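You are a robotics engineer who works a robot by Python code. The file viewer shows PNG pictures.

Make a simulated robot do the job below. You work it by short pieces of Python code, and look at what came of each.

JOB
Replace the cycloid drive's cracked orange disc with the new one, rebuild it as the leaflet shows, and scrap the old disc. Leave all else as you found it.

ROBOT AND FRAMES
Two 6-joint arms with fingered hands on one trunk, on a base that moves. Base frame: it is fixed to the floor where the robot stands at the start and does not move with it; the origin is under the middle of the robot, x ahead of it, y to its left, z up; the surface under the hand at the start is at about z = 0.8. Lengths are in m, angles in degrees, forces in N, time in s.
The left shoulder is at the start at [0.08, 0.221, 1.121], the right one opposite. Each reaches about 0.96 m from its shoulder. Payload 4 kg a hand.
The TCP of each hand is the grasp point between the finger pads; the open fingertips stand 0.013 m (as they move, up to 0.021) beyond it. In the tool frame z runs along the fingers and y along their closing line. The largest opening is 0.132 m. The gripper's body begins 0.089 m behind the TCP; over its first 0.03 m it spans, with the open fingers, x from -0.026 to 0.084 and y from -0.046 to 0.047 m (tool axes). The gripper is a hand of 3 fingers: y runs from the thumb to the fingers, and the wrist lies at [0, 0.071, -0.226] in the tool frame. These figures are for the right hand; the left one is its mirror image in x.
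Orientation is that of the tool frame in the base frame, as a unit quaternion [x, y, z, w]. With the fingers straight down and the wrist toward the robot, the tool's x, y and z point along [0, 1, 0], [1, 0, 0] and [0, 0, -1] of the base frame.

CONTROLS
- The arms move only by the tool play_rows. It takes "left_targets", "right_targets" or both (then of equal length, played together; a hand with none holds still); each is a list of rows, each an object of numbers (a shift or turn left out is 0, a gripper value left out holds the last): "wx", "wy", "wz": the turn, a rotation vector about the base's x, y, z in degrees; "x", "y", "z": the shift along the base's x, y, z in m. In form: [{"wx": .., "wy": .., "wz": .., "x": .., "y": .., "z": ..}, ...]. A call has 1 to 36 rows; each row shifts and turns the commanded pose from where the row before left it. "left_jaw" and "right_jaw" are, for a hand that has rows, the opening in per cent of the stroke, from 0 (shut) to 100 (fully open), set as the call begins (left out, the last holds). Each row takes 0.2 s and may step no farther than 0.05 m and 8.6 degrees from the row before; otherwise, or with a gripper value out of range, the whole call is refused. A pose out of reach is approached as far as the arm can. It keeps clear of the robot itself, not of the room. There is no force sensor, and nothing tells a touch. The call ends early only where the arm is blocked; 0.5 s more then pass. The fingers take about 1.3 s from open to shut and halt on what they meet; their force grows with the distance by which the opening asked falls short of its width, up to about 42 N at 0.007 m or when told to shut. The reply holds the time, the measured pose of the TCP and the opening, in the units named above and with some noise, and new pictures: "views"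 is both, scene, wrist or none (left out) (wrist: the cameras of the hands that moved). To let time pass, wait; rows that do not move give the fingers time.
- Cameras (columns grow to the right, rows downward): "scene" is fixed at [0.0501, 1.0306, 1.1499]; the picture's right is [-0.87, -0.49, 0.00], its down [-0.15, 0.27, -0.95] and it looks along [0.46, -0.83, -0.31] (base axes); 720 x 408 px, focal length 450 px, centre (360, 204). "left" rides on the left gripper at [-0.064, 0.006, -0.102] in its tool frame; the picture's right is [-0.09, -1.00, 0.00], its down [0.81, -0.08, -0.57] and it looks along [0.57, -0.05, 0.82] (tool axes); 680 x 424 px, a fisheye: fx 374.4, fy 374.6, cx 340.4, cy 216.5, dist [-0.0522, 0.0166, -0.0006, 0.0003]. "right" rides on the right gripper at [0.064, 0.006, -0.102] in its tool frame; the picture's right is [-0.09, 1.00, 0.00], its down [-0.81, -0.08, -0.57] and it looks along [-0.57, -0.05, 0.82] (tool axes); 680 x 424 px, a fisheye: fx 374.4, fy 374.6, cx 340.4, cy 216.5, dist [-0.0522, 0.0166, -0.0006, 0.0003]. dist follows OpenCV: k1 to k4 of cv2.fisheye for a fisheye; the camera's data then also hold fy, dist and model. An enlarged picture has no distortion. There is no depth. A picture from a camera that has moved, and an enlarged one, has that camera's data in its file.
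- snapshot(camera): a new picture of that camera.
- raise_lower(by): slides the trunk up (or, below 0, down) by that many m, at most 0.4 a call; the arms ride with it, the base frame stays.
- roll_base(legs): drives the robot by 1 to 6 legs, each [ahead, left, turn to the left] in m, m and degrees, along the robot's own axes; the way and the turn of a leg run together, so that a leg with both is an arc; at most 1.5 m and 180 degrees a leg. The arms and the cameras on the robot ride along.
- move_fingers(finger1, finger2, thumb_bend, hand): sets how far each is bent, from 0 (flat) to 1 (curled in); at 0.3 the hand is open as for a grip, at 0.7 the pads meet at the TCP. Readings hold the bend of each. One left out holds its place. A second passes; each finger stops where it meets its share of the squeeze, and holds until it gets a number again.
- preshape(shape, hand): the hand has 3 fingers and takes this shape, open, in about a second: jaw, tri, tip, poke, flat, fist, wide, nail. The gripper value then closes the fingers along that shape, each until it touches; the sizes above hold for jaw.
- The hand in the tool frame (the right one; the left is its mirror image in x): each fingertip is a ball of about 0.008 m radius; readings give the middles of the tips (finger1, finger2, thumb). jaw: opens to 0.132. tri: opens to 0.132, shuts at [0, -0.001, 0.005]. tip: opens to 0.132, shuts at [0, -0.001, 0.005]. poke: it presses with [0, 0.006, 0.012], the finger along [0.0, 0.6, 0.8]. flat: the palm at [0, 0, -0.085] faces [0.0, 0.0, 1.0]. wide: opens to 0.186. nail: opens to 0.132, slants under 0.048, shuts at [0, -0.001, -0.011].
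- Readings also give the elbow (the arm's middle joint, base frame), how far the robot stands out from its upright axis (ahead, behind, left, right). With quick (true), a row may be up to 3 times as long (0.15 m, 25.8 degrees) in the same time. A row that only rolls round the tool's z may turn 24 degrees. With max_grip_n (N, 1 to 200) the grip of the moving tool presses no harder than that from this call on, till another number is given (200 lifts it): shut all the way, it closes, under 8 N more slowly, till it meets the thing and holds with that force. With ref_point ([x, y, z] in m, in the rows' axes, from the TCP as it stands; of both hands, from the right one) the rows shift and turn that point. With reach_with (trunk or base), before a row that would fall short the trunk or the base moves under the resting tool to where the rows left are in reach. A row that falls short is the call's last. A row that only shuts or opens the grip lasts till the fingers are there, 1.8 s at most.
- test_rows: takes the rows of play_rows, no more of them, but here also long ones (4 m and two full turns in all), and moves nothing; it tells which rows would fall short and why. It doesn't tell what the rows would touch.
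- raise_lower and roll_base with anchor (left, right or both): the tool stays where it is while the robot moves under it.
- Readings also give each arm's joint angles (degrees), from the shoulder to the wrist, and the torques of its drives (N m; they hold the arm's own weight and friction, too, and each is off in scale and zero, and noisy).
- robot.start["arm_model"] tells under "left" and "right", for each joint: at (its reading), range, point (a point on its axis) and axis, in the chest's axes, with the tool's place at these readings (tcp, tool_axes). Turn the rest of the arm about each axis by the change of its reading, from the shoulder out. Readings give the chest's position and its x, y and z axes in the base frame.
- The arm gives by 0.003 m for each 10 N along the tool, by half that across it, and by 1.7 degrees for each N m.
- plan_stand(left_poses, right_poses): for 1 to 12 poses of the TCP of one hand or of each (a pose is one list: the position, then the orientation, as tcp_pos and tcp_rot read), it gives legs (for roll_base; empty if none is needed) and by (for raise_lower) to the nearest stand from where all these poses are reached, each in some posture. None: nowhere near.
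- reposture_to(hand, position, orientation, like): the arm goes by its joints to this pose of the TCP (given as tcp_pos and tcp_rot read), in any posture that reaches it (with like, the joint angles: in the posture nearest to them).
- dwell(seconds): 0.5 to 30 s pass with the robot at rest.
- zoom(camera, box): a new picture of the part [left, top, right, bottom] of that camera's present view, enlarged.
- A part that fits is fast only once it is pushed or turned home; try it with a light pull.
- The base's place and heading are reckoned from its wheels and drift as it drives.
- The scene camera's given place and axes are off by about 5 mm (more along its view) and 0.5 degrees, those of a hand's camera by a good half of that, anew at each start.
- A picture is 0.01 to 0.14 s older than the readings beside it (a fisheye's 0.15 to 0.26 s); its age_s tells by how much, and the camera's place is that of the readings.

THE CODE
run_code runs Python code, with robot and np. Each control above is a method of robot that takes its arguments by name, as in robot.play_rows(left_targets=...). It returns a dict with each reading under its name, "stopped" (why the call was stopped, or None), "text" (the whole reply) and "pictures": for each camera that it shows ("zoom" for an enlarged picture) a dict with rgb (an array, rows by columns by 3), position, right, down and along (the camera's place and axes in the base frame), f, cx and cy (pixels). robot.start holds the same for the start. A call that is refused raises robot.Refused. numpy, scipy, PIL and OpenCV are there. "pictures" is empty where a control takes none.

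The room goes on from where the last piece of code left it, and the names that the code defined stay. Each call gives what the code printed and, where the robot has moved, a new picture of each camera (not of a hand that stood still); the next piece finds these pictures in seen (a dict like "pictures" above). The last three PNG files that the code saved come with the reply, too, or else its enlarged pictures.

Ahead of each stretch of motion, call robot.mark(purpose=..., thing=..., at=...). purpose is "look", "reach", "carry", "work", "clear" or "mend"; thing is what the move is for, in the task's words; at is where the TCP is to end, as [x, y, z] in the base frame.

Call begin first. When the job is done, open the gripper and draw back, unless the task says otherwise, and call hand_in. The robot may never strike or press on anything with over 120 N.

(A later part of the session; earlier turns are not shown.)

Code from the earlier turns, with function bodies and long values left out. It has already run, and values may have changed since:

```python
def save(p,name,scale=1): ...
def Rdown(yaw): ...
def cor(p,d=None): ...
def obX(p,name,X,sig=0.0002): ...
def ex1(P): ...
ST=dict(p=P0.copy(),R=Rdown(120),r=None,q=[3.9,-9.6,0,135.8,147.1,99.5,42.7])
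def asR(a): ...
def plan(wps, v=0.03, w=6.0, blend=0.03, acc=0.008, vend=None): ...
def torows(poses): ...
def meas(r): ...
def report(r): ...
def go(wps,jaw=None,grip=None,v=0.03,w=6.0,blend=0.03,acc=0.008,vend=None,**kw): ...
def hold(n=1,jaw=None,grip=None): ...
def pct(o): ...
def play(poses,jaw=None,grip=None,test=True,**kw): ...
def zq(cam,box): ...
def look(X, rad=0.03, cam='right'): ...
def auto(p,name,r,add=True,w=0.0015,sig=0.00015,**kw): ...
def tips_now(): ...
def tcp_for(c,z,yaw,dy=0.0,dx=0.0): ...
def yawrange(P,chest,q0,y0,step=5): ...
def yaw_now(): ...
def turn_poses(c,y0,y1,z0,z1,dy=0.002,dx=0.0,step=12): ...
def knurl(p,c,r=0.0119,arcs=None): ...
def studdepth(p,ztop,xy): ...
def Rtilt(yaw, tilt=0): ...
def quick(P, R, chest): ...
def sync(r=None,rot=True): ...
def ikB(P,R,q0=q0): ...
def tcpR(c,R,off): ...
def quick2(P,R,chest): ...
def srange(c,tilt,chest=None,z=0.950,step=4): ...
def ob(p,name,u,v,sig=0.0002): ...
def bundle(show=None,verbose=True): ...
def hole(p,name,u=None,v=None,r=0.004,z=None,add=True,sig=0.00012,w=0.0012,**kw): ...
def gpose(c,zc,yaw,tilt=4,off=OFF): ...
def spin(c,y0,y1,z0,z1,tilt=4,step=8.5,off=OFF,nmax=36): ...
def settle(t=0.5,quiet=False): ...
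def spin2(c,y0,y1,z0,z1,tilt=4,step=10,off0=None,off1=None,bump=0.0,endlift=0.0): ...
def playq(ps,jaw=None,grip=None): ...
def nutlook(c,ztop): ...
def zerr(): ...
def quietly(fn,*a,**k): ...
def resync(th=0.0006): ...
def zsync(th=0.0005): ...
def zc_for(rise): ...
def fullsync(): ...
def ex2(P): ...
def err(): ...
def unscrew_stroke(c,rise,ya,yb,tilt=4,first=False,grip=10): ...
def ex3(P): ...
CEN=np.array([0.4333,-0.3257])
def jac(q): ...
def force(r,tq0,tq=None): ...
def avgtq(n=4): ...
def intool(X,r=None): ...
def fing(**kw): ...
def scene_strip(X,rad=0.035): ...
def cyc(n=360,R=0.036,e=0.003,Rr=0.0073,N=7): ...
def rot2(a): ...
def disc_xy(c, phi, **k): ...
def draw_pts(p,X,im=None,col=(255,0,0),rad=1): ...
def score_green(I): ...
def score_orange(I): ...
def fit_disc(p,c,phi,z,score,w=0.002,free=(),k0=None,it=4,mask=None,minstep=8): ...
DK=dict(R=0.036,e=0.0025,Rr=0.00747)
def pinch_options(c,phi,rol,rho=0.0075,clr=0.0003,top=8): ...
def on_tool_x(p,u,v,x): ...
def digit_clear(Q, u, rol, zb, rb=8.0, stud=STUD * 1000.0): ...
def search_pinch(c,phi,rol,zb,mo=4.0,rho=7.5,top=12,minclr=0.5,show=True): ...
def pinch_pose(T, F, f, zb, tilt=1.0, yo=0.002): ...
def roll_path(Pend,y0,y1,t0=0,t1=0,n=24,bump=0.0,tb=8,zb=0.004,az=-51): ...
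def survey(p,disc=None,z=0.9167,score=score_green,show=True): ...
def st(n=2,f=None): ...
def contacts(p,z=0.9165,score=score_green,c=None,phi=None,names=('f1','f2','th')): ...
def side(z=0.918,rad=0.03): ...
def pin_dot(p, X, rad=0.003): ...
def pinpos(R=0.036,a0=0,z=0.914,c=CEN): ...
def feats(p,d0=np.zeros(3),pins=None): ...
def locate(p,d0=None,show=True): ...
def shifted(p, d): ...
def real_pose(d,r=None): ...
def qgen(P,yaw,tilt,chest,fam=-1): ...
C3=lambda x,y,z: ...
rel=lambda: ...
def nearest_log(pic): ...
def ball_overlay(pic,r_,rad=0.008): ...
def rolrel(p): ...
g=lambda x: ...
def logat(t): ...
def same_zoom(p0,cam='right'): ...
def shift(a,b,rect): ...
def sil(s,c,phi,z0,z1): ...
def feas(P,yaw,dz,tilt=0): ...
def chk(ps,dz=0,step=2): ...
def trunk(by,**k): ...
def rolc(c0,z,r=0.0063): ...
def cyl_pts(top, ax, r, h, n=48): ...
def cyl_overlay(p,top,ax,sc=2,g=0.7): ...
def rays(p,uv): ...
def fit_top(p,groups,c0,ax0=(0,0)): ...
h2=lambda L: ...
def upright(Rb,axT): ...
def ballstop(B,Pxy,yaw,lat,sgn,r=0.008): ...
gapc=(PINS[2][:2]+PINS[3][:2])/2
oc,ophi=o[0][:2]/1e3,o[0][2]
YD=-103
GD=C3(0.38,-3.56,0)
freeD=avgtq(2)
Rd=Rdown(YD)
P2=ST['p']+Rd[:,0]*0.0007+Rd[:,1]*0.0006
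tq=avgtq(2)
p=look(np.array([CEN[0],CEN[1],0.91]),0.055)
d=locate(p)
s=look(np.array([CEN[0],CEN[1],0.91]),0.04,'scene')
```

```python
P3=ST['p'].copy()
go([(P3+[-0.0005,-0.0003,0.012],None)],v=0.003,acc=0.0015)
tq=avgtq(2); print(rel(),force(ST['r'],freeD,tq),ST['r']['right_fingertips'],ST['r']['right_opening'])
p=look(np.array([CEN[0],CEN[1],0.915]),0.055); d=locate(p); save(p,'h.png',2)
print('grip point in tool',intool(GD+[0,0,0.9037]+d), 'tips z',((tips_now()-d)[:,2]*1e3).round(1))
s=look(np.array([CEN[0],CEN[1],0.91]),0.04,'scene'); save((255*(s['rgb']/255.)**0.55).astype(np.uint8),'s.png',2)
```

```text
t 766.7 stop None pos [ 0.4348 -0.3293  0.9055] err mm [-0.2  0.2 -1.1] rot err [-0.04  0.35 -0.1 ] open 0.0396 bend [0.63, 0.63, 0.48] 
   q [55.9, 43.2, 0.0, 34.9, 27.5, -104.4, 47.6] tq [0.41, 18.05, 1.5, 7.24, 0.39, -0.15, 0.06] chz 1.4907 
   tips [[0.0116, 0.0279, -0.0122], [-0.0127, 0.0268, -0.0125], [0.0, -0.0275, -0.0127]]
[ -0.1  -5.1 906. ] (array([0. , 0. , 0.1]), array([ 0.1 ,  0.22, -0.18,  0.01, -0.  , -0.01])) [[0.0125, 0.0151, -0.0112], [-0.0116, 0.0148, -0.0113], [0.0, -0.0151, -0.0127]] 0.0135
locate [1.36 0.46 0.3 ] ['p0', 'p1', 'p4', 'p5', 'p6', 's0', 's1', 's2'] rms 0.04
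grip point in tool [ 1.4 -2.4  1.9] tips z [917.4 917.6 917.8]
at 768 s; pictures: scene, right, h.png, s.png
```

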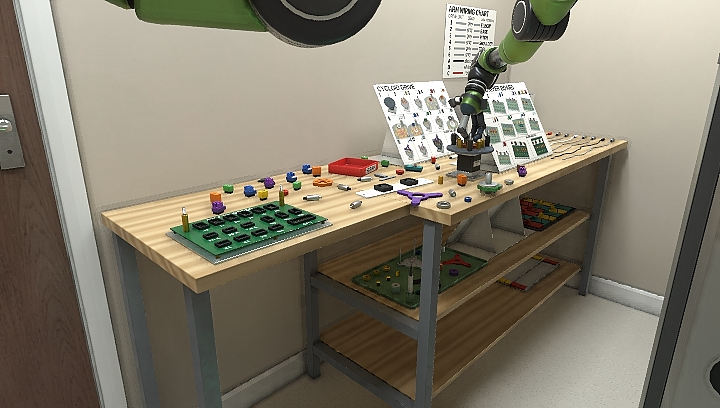

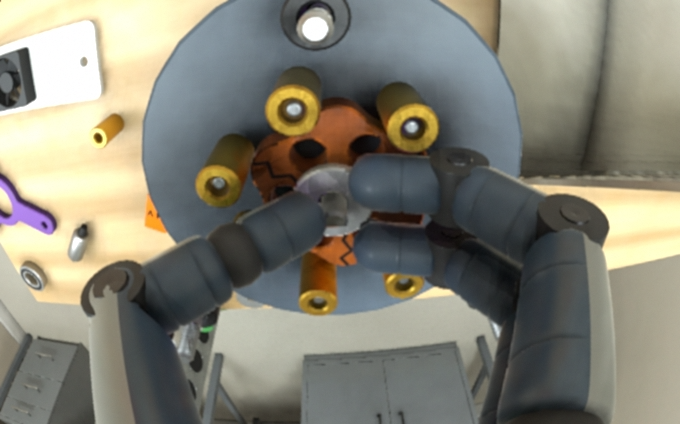

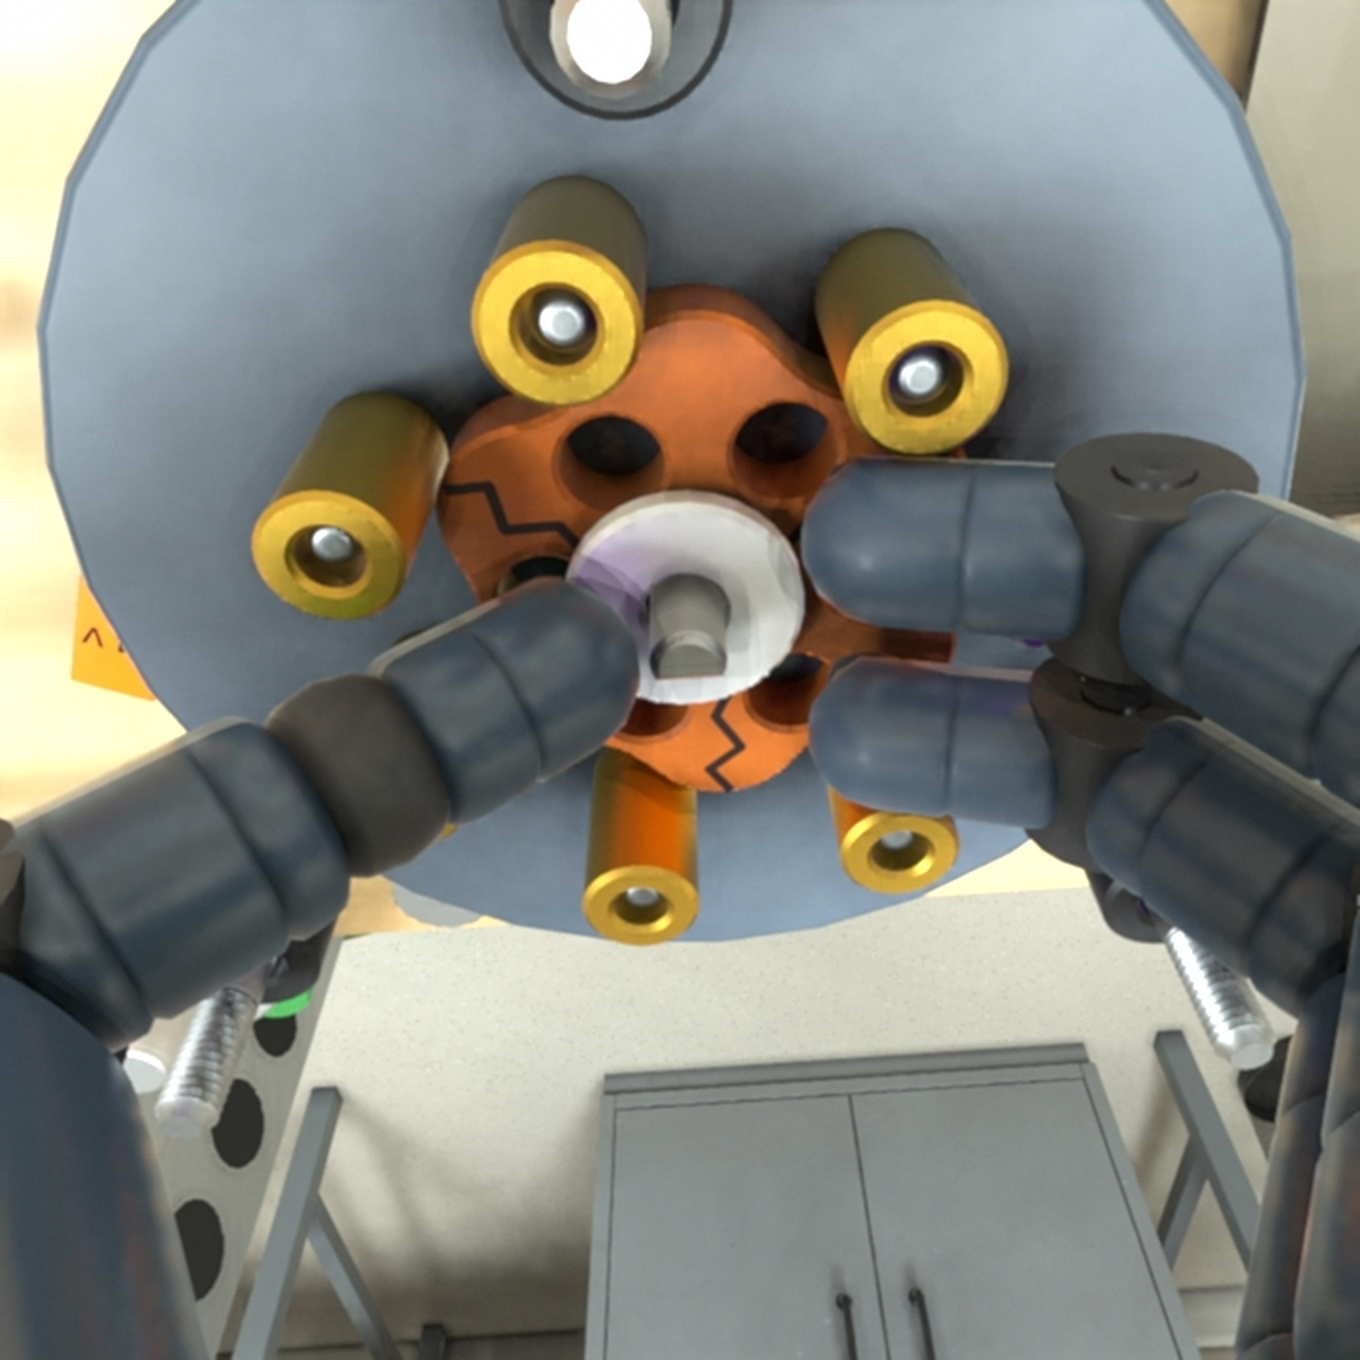

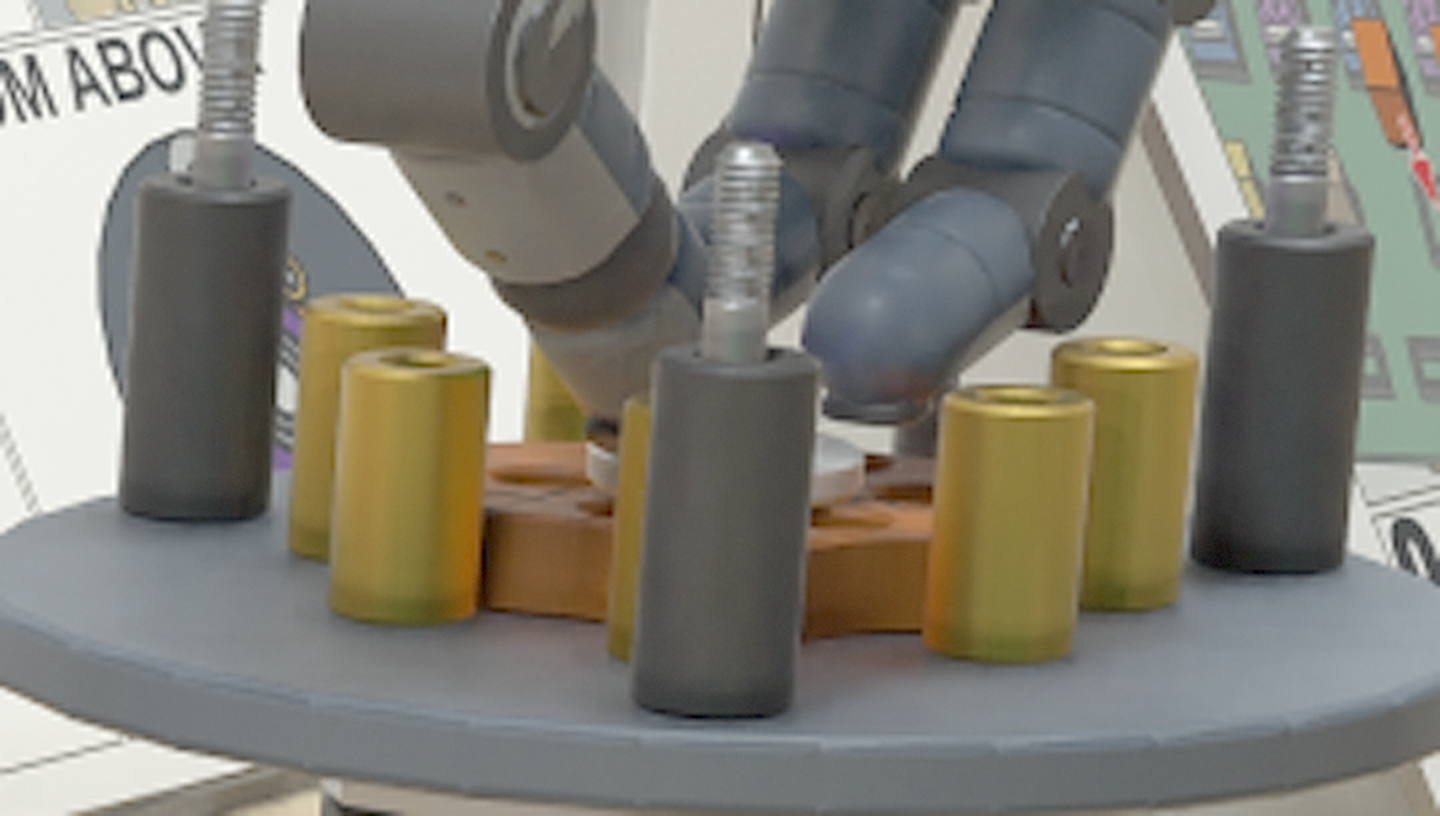

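```python
robot.mark(purpose='mend',thing='cracked orange disc (slipped from the fingertips)',at=[float(x) for x in P3])
go([(np.r_[P3[:2]+[0.0002,0.0006],0.9075],None)]*1,jaw=pct(0.0576),grip=10,v=0.001,acc=0.001)
settle(1.0)
go([(np.r_[P3[:2]+[0.0002,0.0006],0.8990],None)],v=0.004,acc=0.003)
tq=avgtq(2); print(rel(),force(ST['r'],freeD,tq),ST['r']['right_fingertips'],ST['r']['right_opening'])
p=look(np.array([CEN[0],CEN[1],0.91]),0.055); d=locate(p); save(p,'h.png',2)
print('grip point in tool',intool(GD+[0,0,0.9037]+d), 'tips z',((tips_now()-d)[:,2]*1e3).round(1))
o=fit_disc(shifted(p,d),oc,ophi,0.9037,score_orange,0.0015,k0=DK); print(o[0]-np.r_[CEN*1e3,0],o[2])
```

```text
t 769.9 stop None pos [ 0.4338 -0.331   0.9081] err mm [-1.9 -2.4  0.6] rot err [ 0.08  0.34 -0.1 ] open 0.0577 bend [0.54, 0.53, 0.48] 
   q [55.8, 43.0, 0.0, 35.4, 27.5, -104.7, 47.9] tq [-0.57, 19.33, 1.29, 7.7, 0.79, 0.1, -0.15] chz 1.4907 
   tips [[0.0121, 0.0368, -0.0037], [-0.0119, 0.0387, -0.0045], [-0.0003, -0.0377, -0.0057]]
t 770.9 stop None pos [ 0.4333 -0.3314  0.908 ] err mm [-2.4 -2.8  0.5] rot err [-0.02  0.46 -0.22] open 0.0575 bend [0.54, 0.54, 0.48] 
   q [55.8, 43.1, 0.0, 35.1, 27.6, -104.6, 47.9] tq [-1.91, 19.49, 1.38, 7.81, 1.16, 0.07, -0.19] chz 1.4907 
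   tips [[0.0121, 0.0368, -0.0037], [-0.0117, 0.0369, -0.0048], [-0.0003, -0.0377, -0.0057]]
t 772.3 stop None pos [ 0.4335 -0.328   0.8994] err mm [-2.2  0.6  0.4] rot err [-0.15  0.36 -0.56] open 0.0575 bend [0.54, 0.56, 0.48] 
   q [55.8, 44.1, 0.0, 31.8, 27.3, -102.4, 47.1] tq [-1.44, 19.59, 1.5, 6.88, 0.96, 0.58, -0.5] chz 1.4908 
   tips [[0.0121, 0.0368, -0.0037], [-0.0118, 0.0351, -0.0039], [-0.0003, -0.0377, -0.0057]]
[  0.3  -3.3 898.9] (array([-4. ,  1.2,  1.2]), array([ 0.2 ,  0.52, -0.43, -0.06, -0.07, -0.13])) [[0.0121, 0.0368, -0.0037], [-0.012, 0.0363, -0.0041], [-0.0003, -0.0377, -0.0057]] 0.0574
locate [ 0.6  -0.    2.29] ['p0', 'p1', 'p4', 'p5', 's1', 's2'] rms 0.18
grip point in tool [ 0.7  0.4 -7.1] tips z [901.6 902.1 900.9]
[ 1.2644 -2.8888 78.5077] 0.46842105263157896
at 773 s; pictures: scene, right, h.png
```

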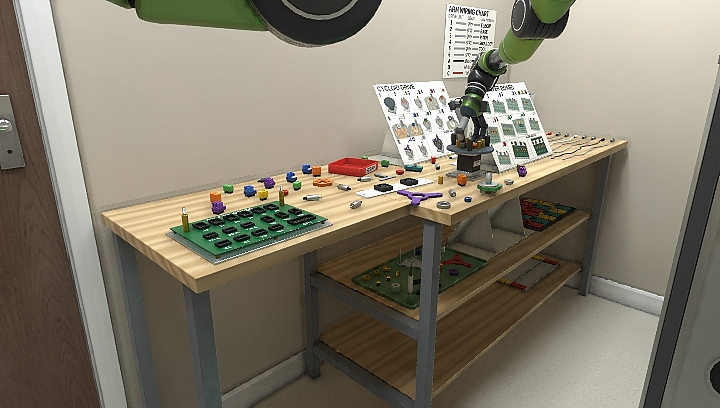

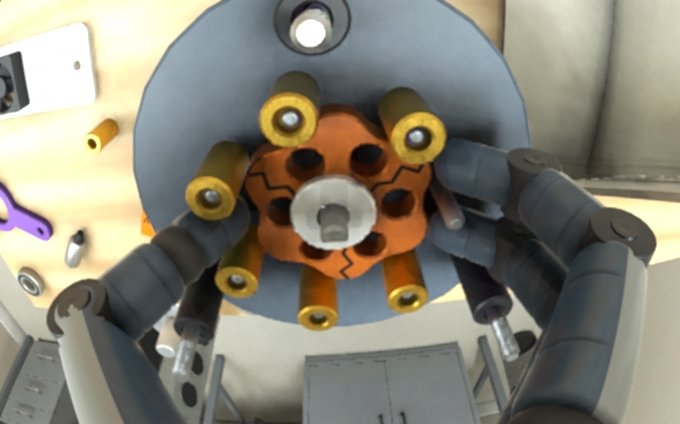

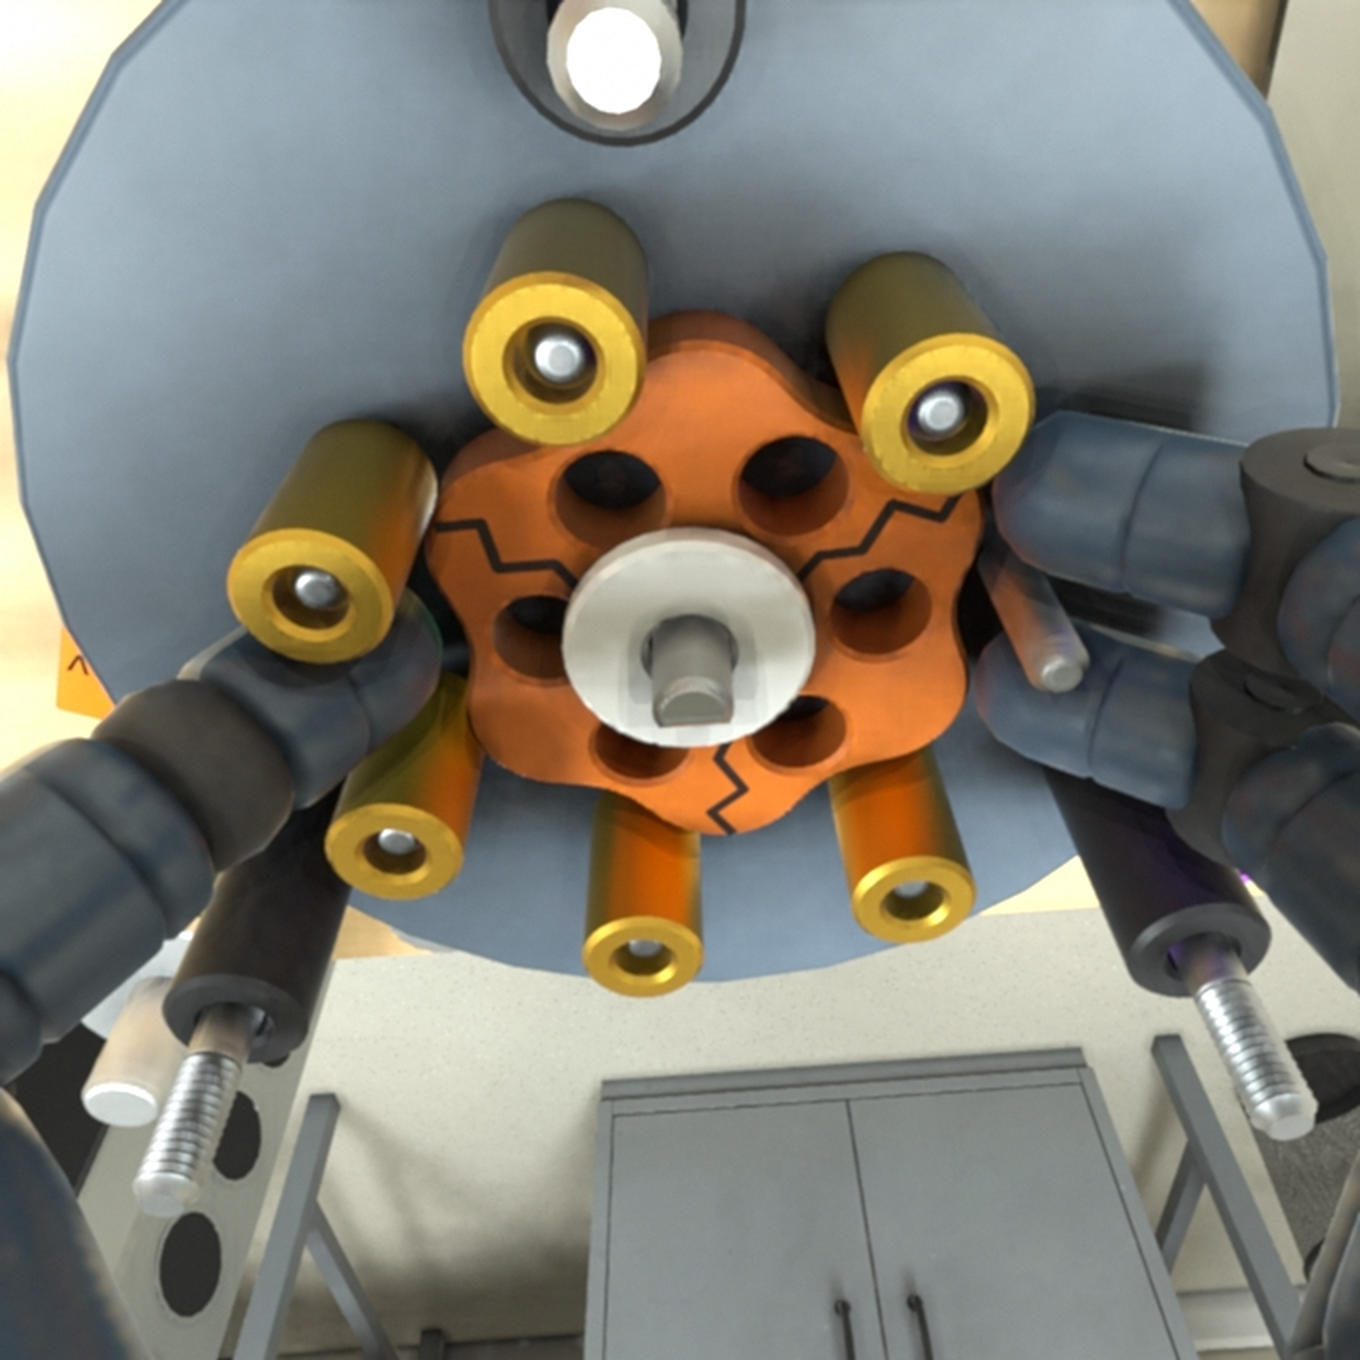

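```python
P4=ST['p']+np.array([-0.0016,-0.0002,0])
go([(np.r_[P4[:2],0.8950],None)],jaw=pct(0.0542),grip=5,v=0.001,acc=0.001)
tq=avgtq(3); print(rel(),((ST['p']-np.r_[CEN,0])*1e3).round(1),force(ST['r'],freeD,tq),ST['r']['right_fingertips'],ST['r']['right_opening'])
p=look(np.array([CEN[0],CEN[1],0.91]),0.055); d=locate(p); save(p,'h.png',2)
print('grip point in tool',intool(GD+[0,0,0.9037]+d), 'tips z',((tips_now()-d)[:,2]*1e3).round(1))
```

```text
t 774.6 stop None pos [ 0.4339 -0.3304  0.8953] err mm [-0.2 -1.6  0.3] rot err [ 0.08  0.33 -0.33] open 0.054 bend [0.56, 0.56, 0.48] 
   q [55.9, 44.5, 0.0, 30.5, 27.3, -101.7, 46.3] tq [-0.39, 17.96, 1.62, 6.84, 0.47, 0.19, -0.2] chz 1.4909 
   tips [[0.0121, 0.0357, -0.0063], [-0.0123, 0.0362, -0.007], [0.0001, -0.0365, -0.008]]
[  0.4  -4.8 895.3] [  0.8  -3.1 895. ] (array([-1.6,  0.7,  3.3]), array([-0.1 ,  0.49, -0.32, -0.07, -0.04, -0.08])) [[0.0121, 0.0357, -0.0063], [-0.0119, 0.0346, -0.0073], [-0.0001, -0.0358, -0.0082]] 0.0541
locate [0.54 0.59 1.07] ['p0', 'p1', 'p4', 'p5', 's0', 's1', 's2'] rms 0.18
grip point in tool [ 0.  -1.6 -9.5] tips z [901.8 902.8 901.1]
at 776 s; pictures: scene, right, h.png
```

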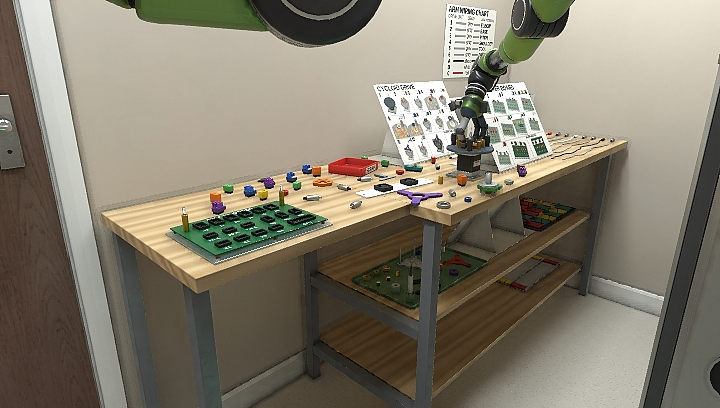

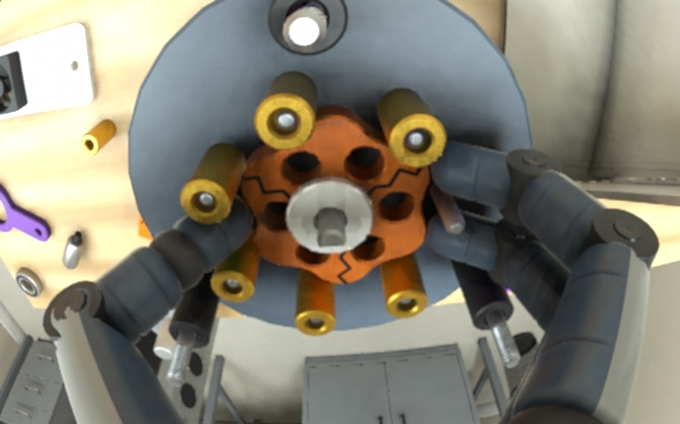

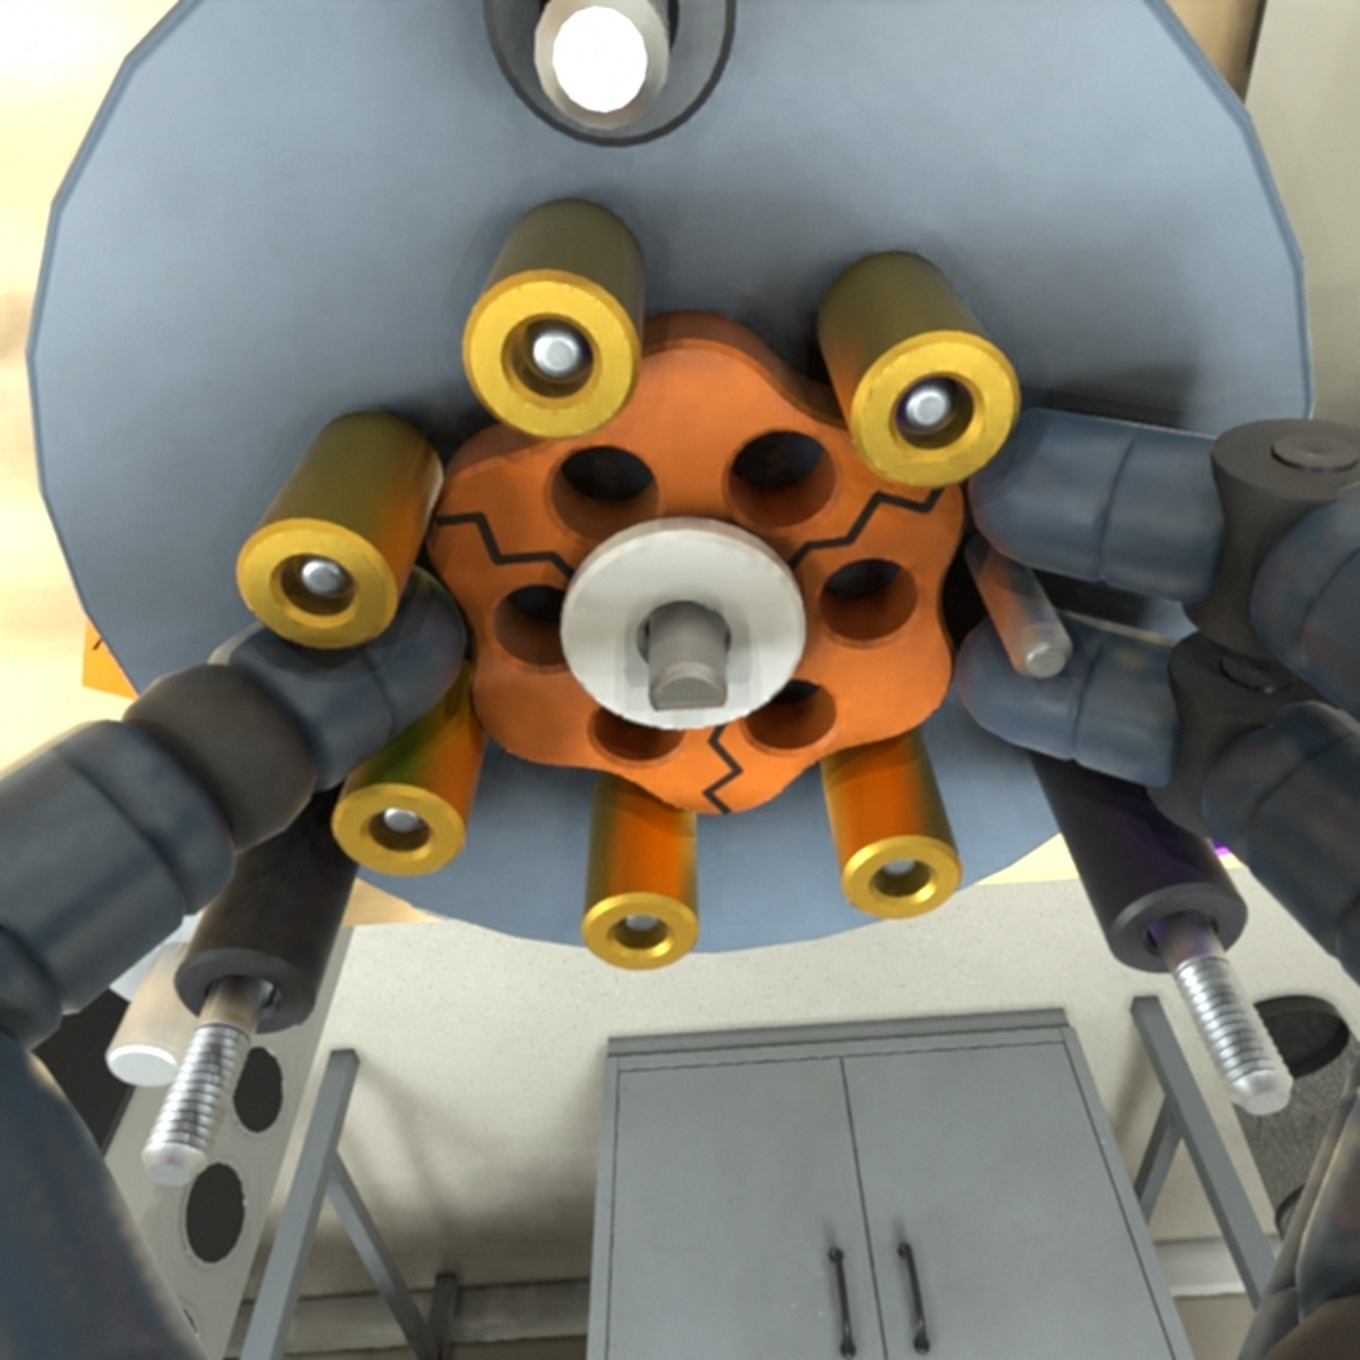

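```python
robot.mark(purpose='carry',thing='cracked orange disc with the washer on it, out to the bench',at=[0.472,-0.135,0.803])
hold(1,jaw=0,grip=9)
def stat(tag=''):
    tq=avgtq(2); print(tag,rel(),force(ST['r'],freeD,tq)[0],(np.array(ST['r']['right_fingertips'])*1e3).round(1).tolist(),ST['r']['right_opening'])
def sv(name,z=0.91,rad=0.04):
    s=look(np.array([CEN[0],CEN[1],z]),rad,'scene'); im=(255*(s['rgb']/255.)**0.55).astype(np.uint8); save(im,name,2); return im
stat('closed'); sv('s0.png')
trunk(0.004)
stat('4mm'); sv('s1.png')
p=look(np.array([CEN[0],CEN[1],0.91]),0.055); save(p,'h.png',2)
```

```text
t 777.0 stop None pos [ 0.4318 -0.331   0.8942] err mm [-2.3 -2.2 -0.8] rot err [-0.14  0.47 -0.33] open 0.0511 bend [0.58, 0.58, 0.48] 
   q [55.9, 44.4, 0.0, 30.6, 27.2, -101.7, 46.3] tq [-0.84, 18.92, 1.15, 6.74, 0.53, 0.17, -0.17] chz 1.4909 
   tips [[0.0125, 0.0325, -0.0086], [-0.0117, 0.0332, -0.0081], [0.0001, -0.0333, -0.0102]]
closed [ -1.3  -5.3 893.9] [-2.7 -0.2  2.6] [[12.5, 32.5, -8.6], [-11.7, 33.2, -8.1], [0.1, -33.3, -10.2]] 0.0503
t 778.8 stop None pos [ 0.4313 -0.3303  0.8987] err mm [-2.8 -1.5 -0.3] rot err [-0.04  0.35 -0.33] open 0.0506 bend [0.59, 0.58, 0.48] 
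   q [55.9, 44.5, 0.0, 30.2, 27.2, -101.4, 46.2] tq [-1.13, 20.63, 1.49, 7.77, 0.91, 0.02, -0.19] chz 1.4945 
   tips [[0.0123, 0.0314, -0.0089], [-0.0116, 0.0323, -0.0083], [0.0001, -0.0333, -0.0102]]
4mm [ -2.   -4.9 898.5] [-2.4 -0.  -0.9] [[12.0, 31.5, -9.7], [-12.6, 31.0, -9.9], [0.4, -32.1, -12.3]] 0.0475
at 780 s; pictures: scene, right, left, s0.png, s1.png, h.png
```

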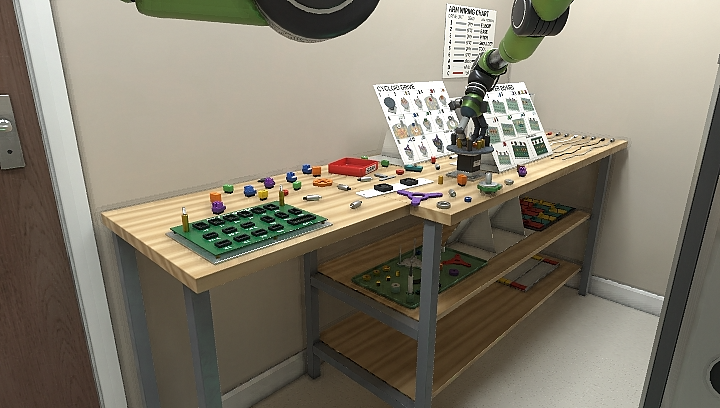

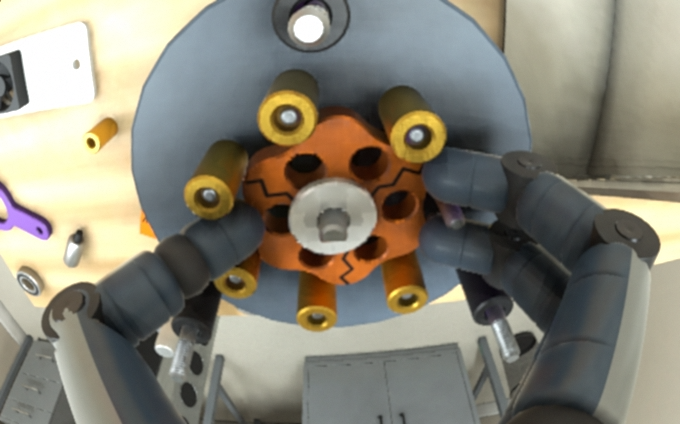

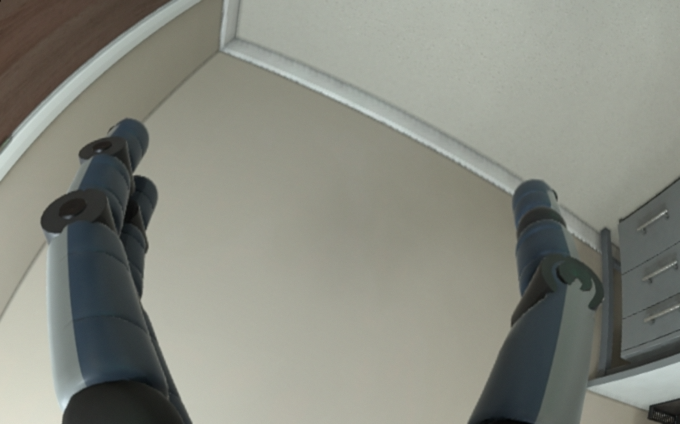

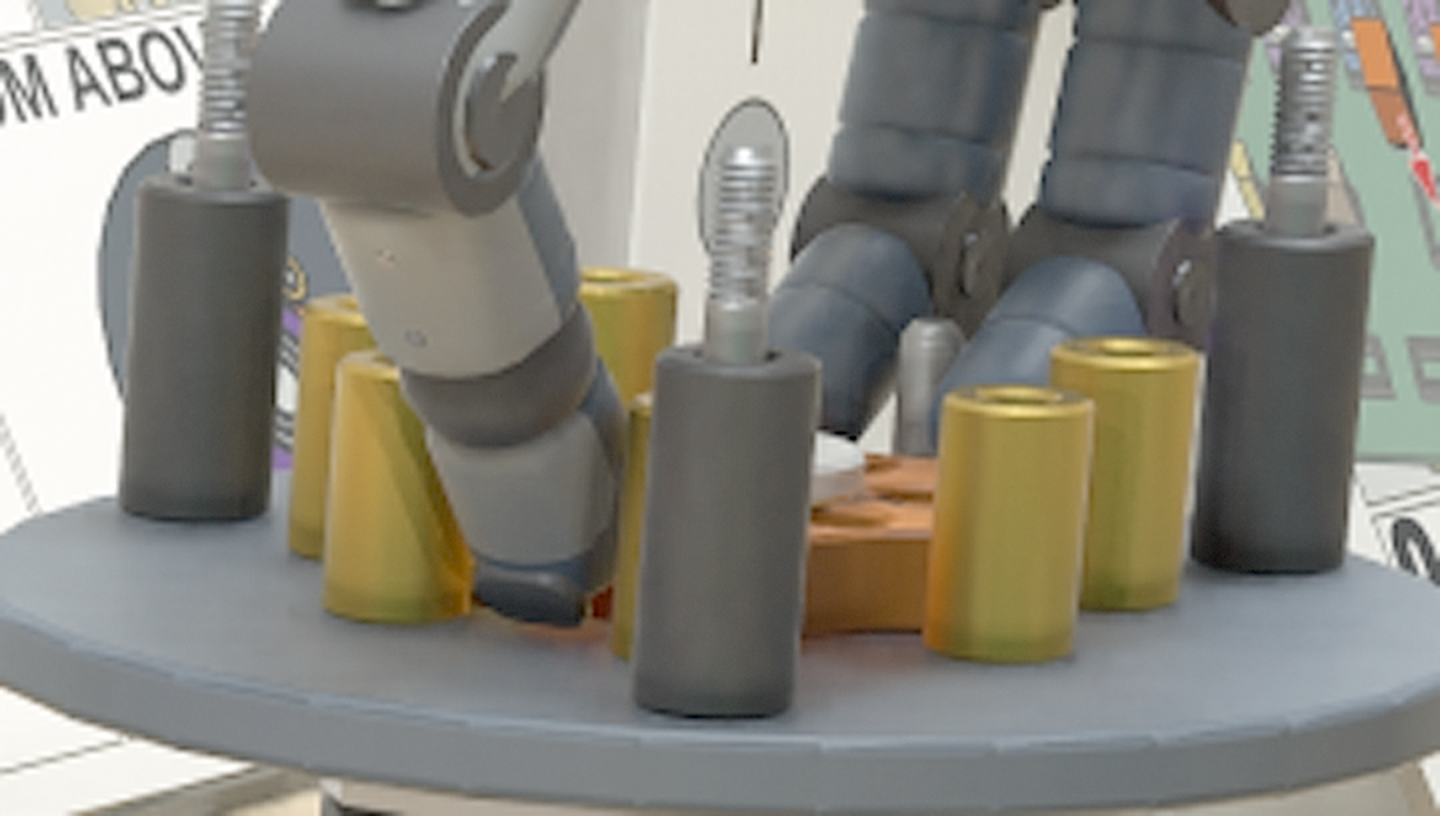

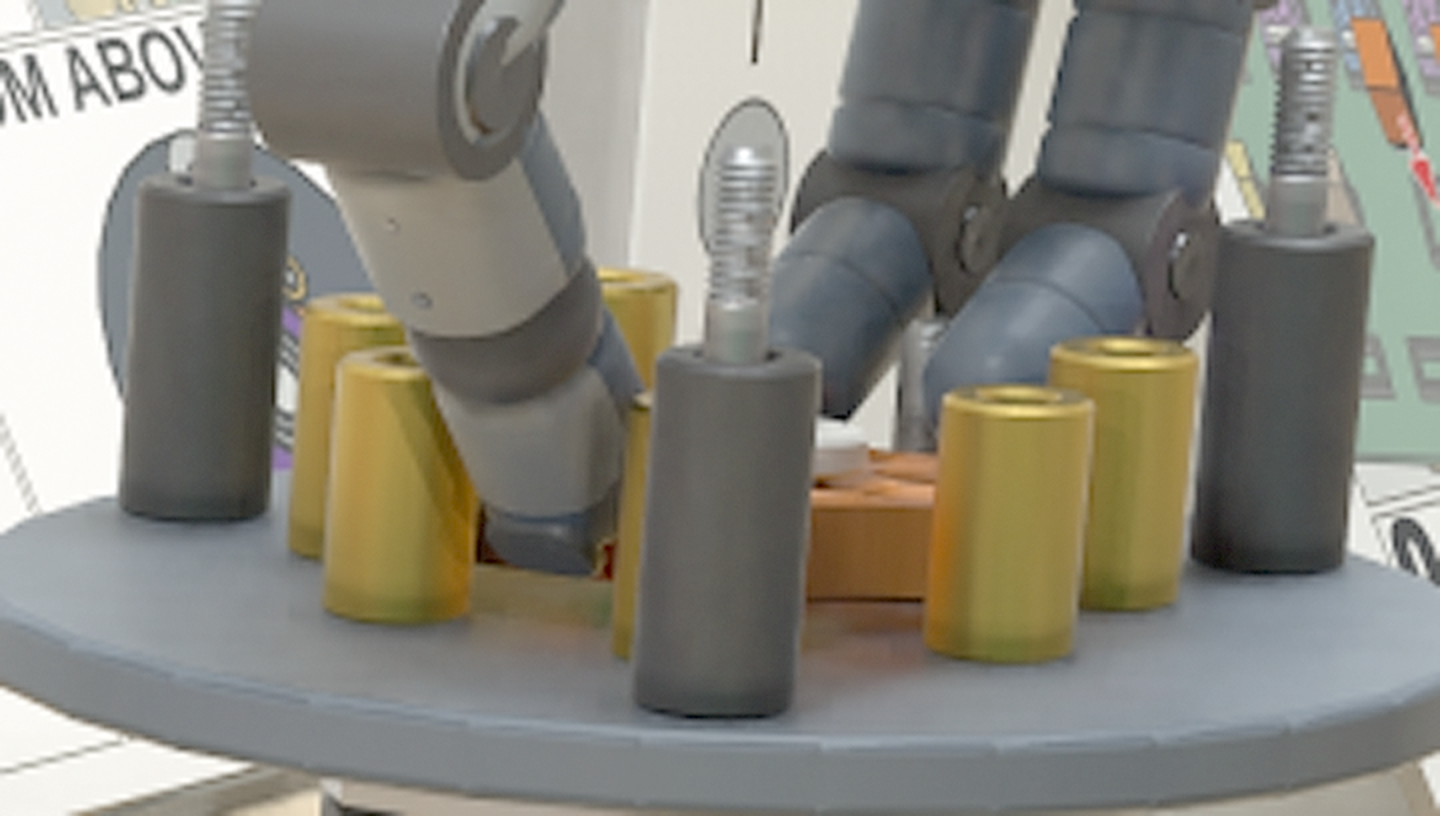

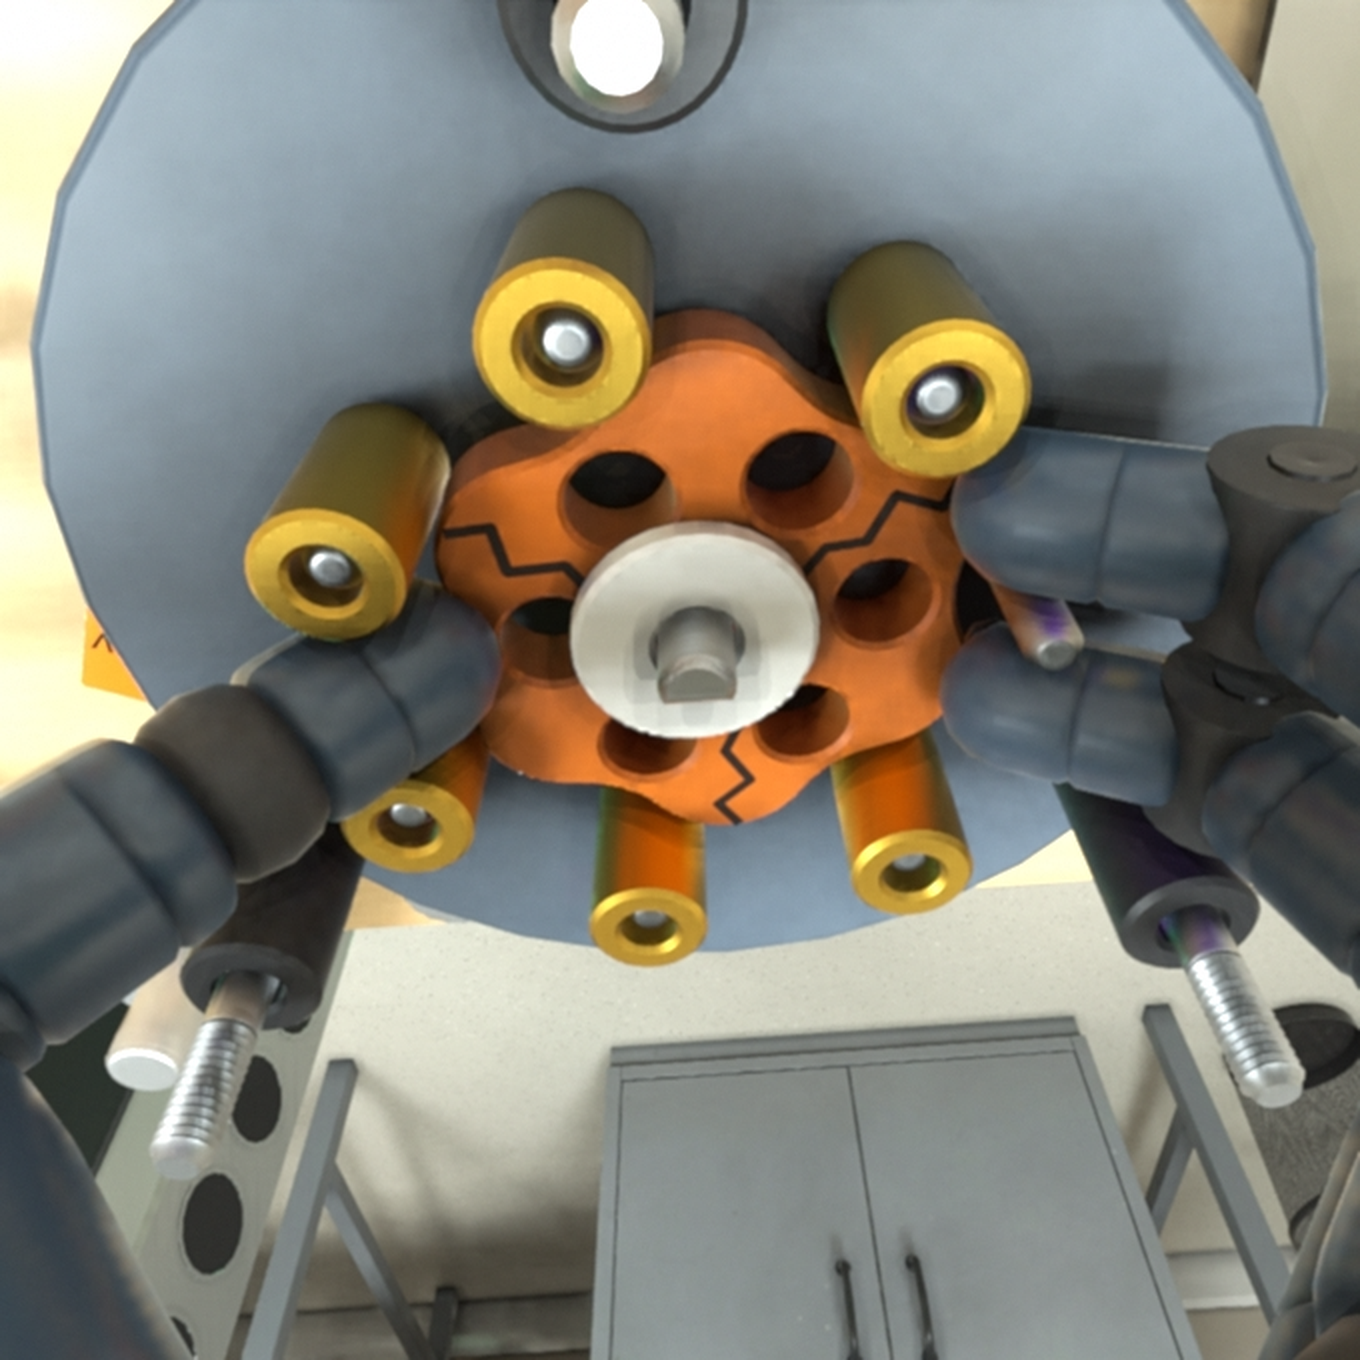

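```python
trunk(0.003)
stat('7mm'); sv('s1.png')
p=look(np.array([CEN[0],CEN[1],0.91]),0.055); save(p,'h.png',2)
```

```text
t 780.6 stop None pos [ 0.433  -0.3304  0.9015] err mm [-1.1 -1.6 -0.5] rot err [-0.04  0.35 -0.22] open 0.0436 bend [0.6, 0.6, 0.48] 
   q [56.0, 44.6, 0.0, 30.0, 27.1, -101.3, 46.0] tq [-1.55, 18.74, 1.48, 5.84, 0.81, -0.53, -0.04] chz 1.4984 
   tips [[0.0121, 0.0313, -0.0103], [-0.0123, 0.0297, -0.0111], [0.0002, -0.029, -0.0136]]
7mm [ -0.3  -4.7 901.5] [-1.3 -2.2 -0. ] [[12.1, 31.3, -10.3], [-12.3, 29.7, -11.1], [0.2, -29.0, -13.6]] 0.0436
at 782 s; pictures: scene, right, left, s1.png, h.png
```

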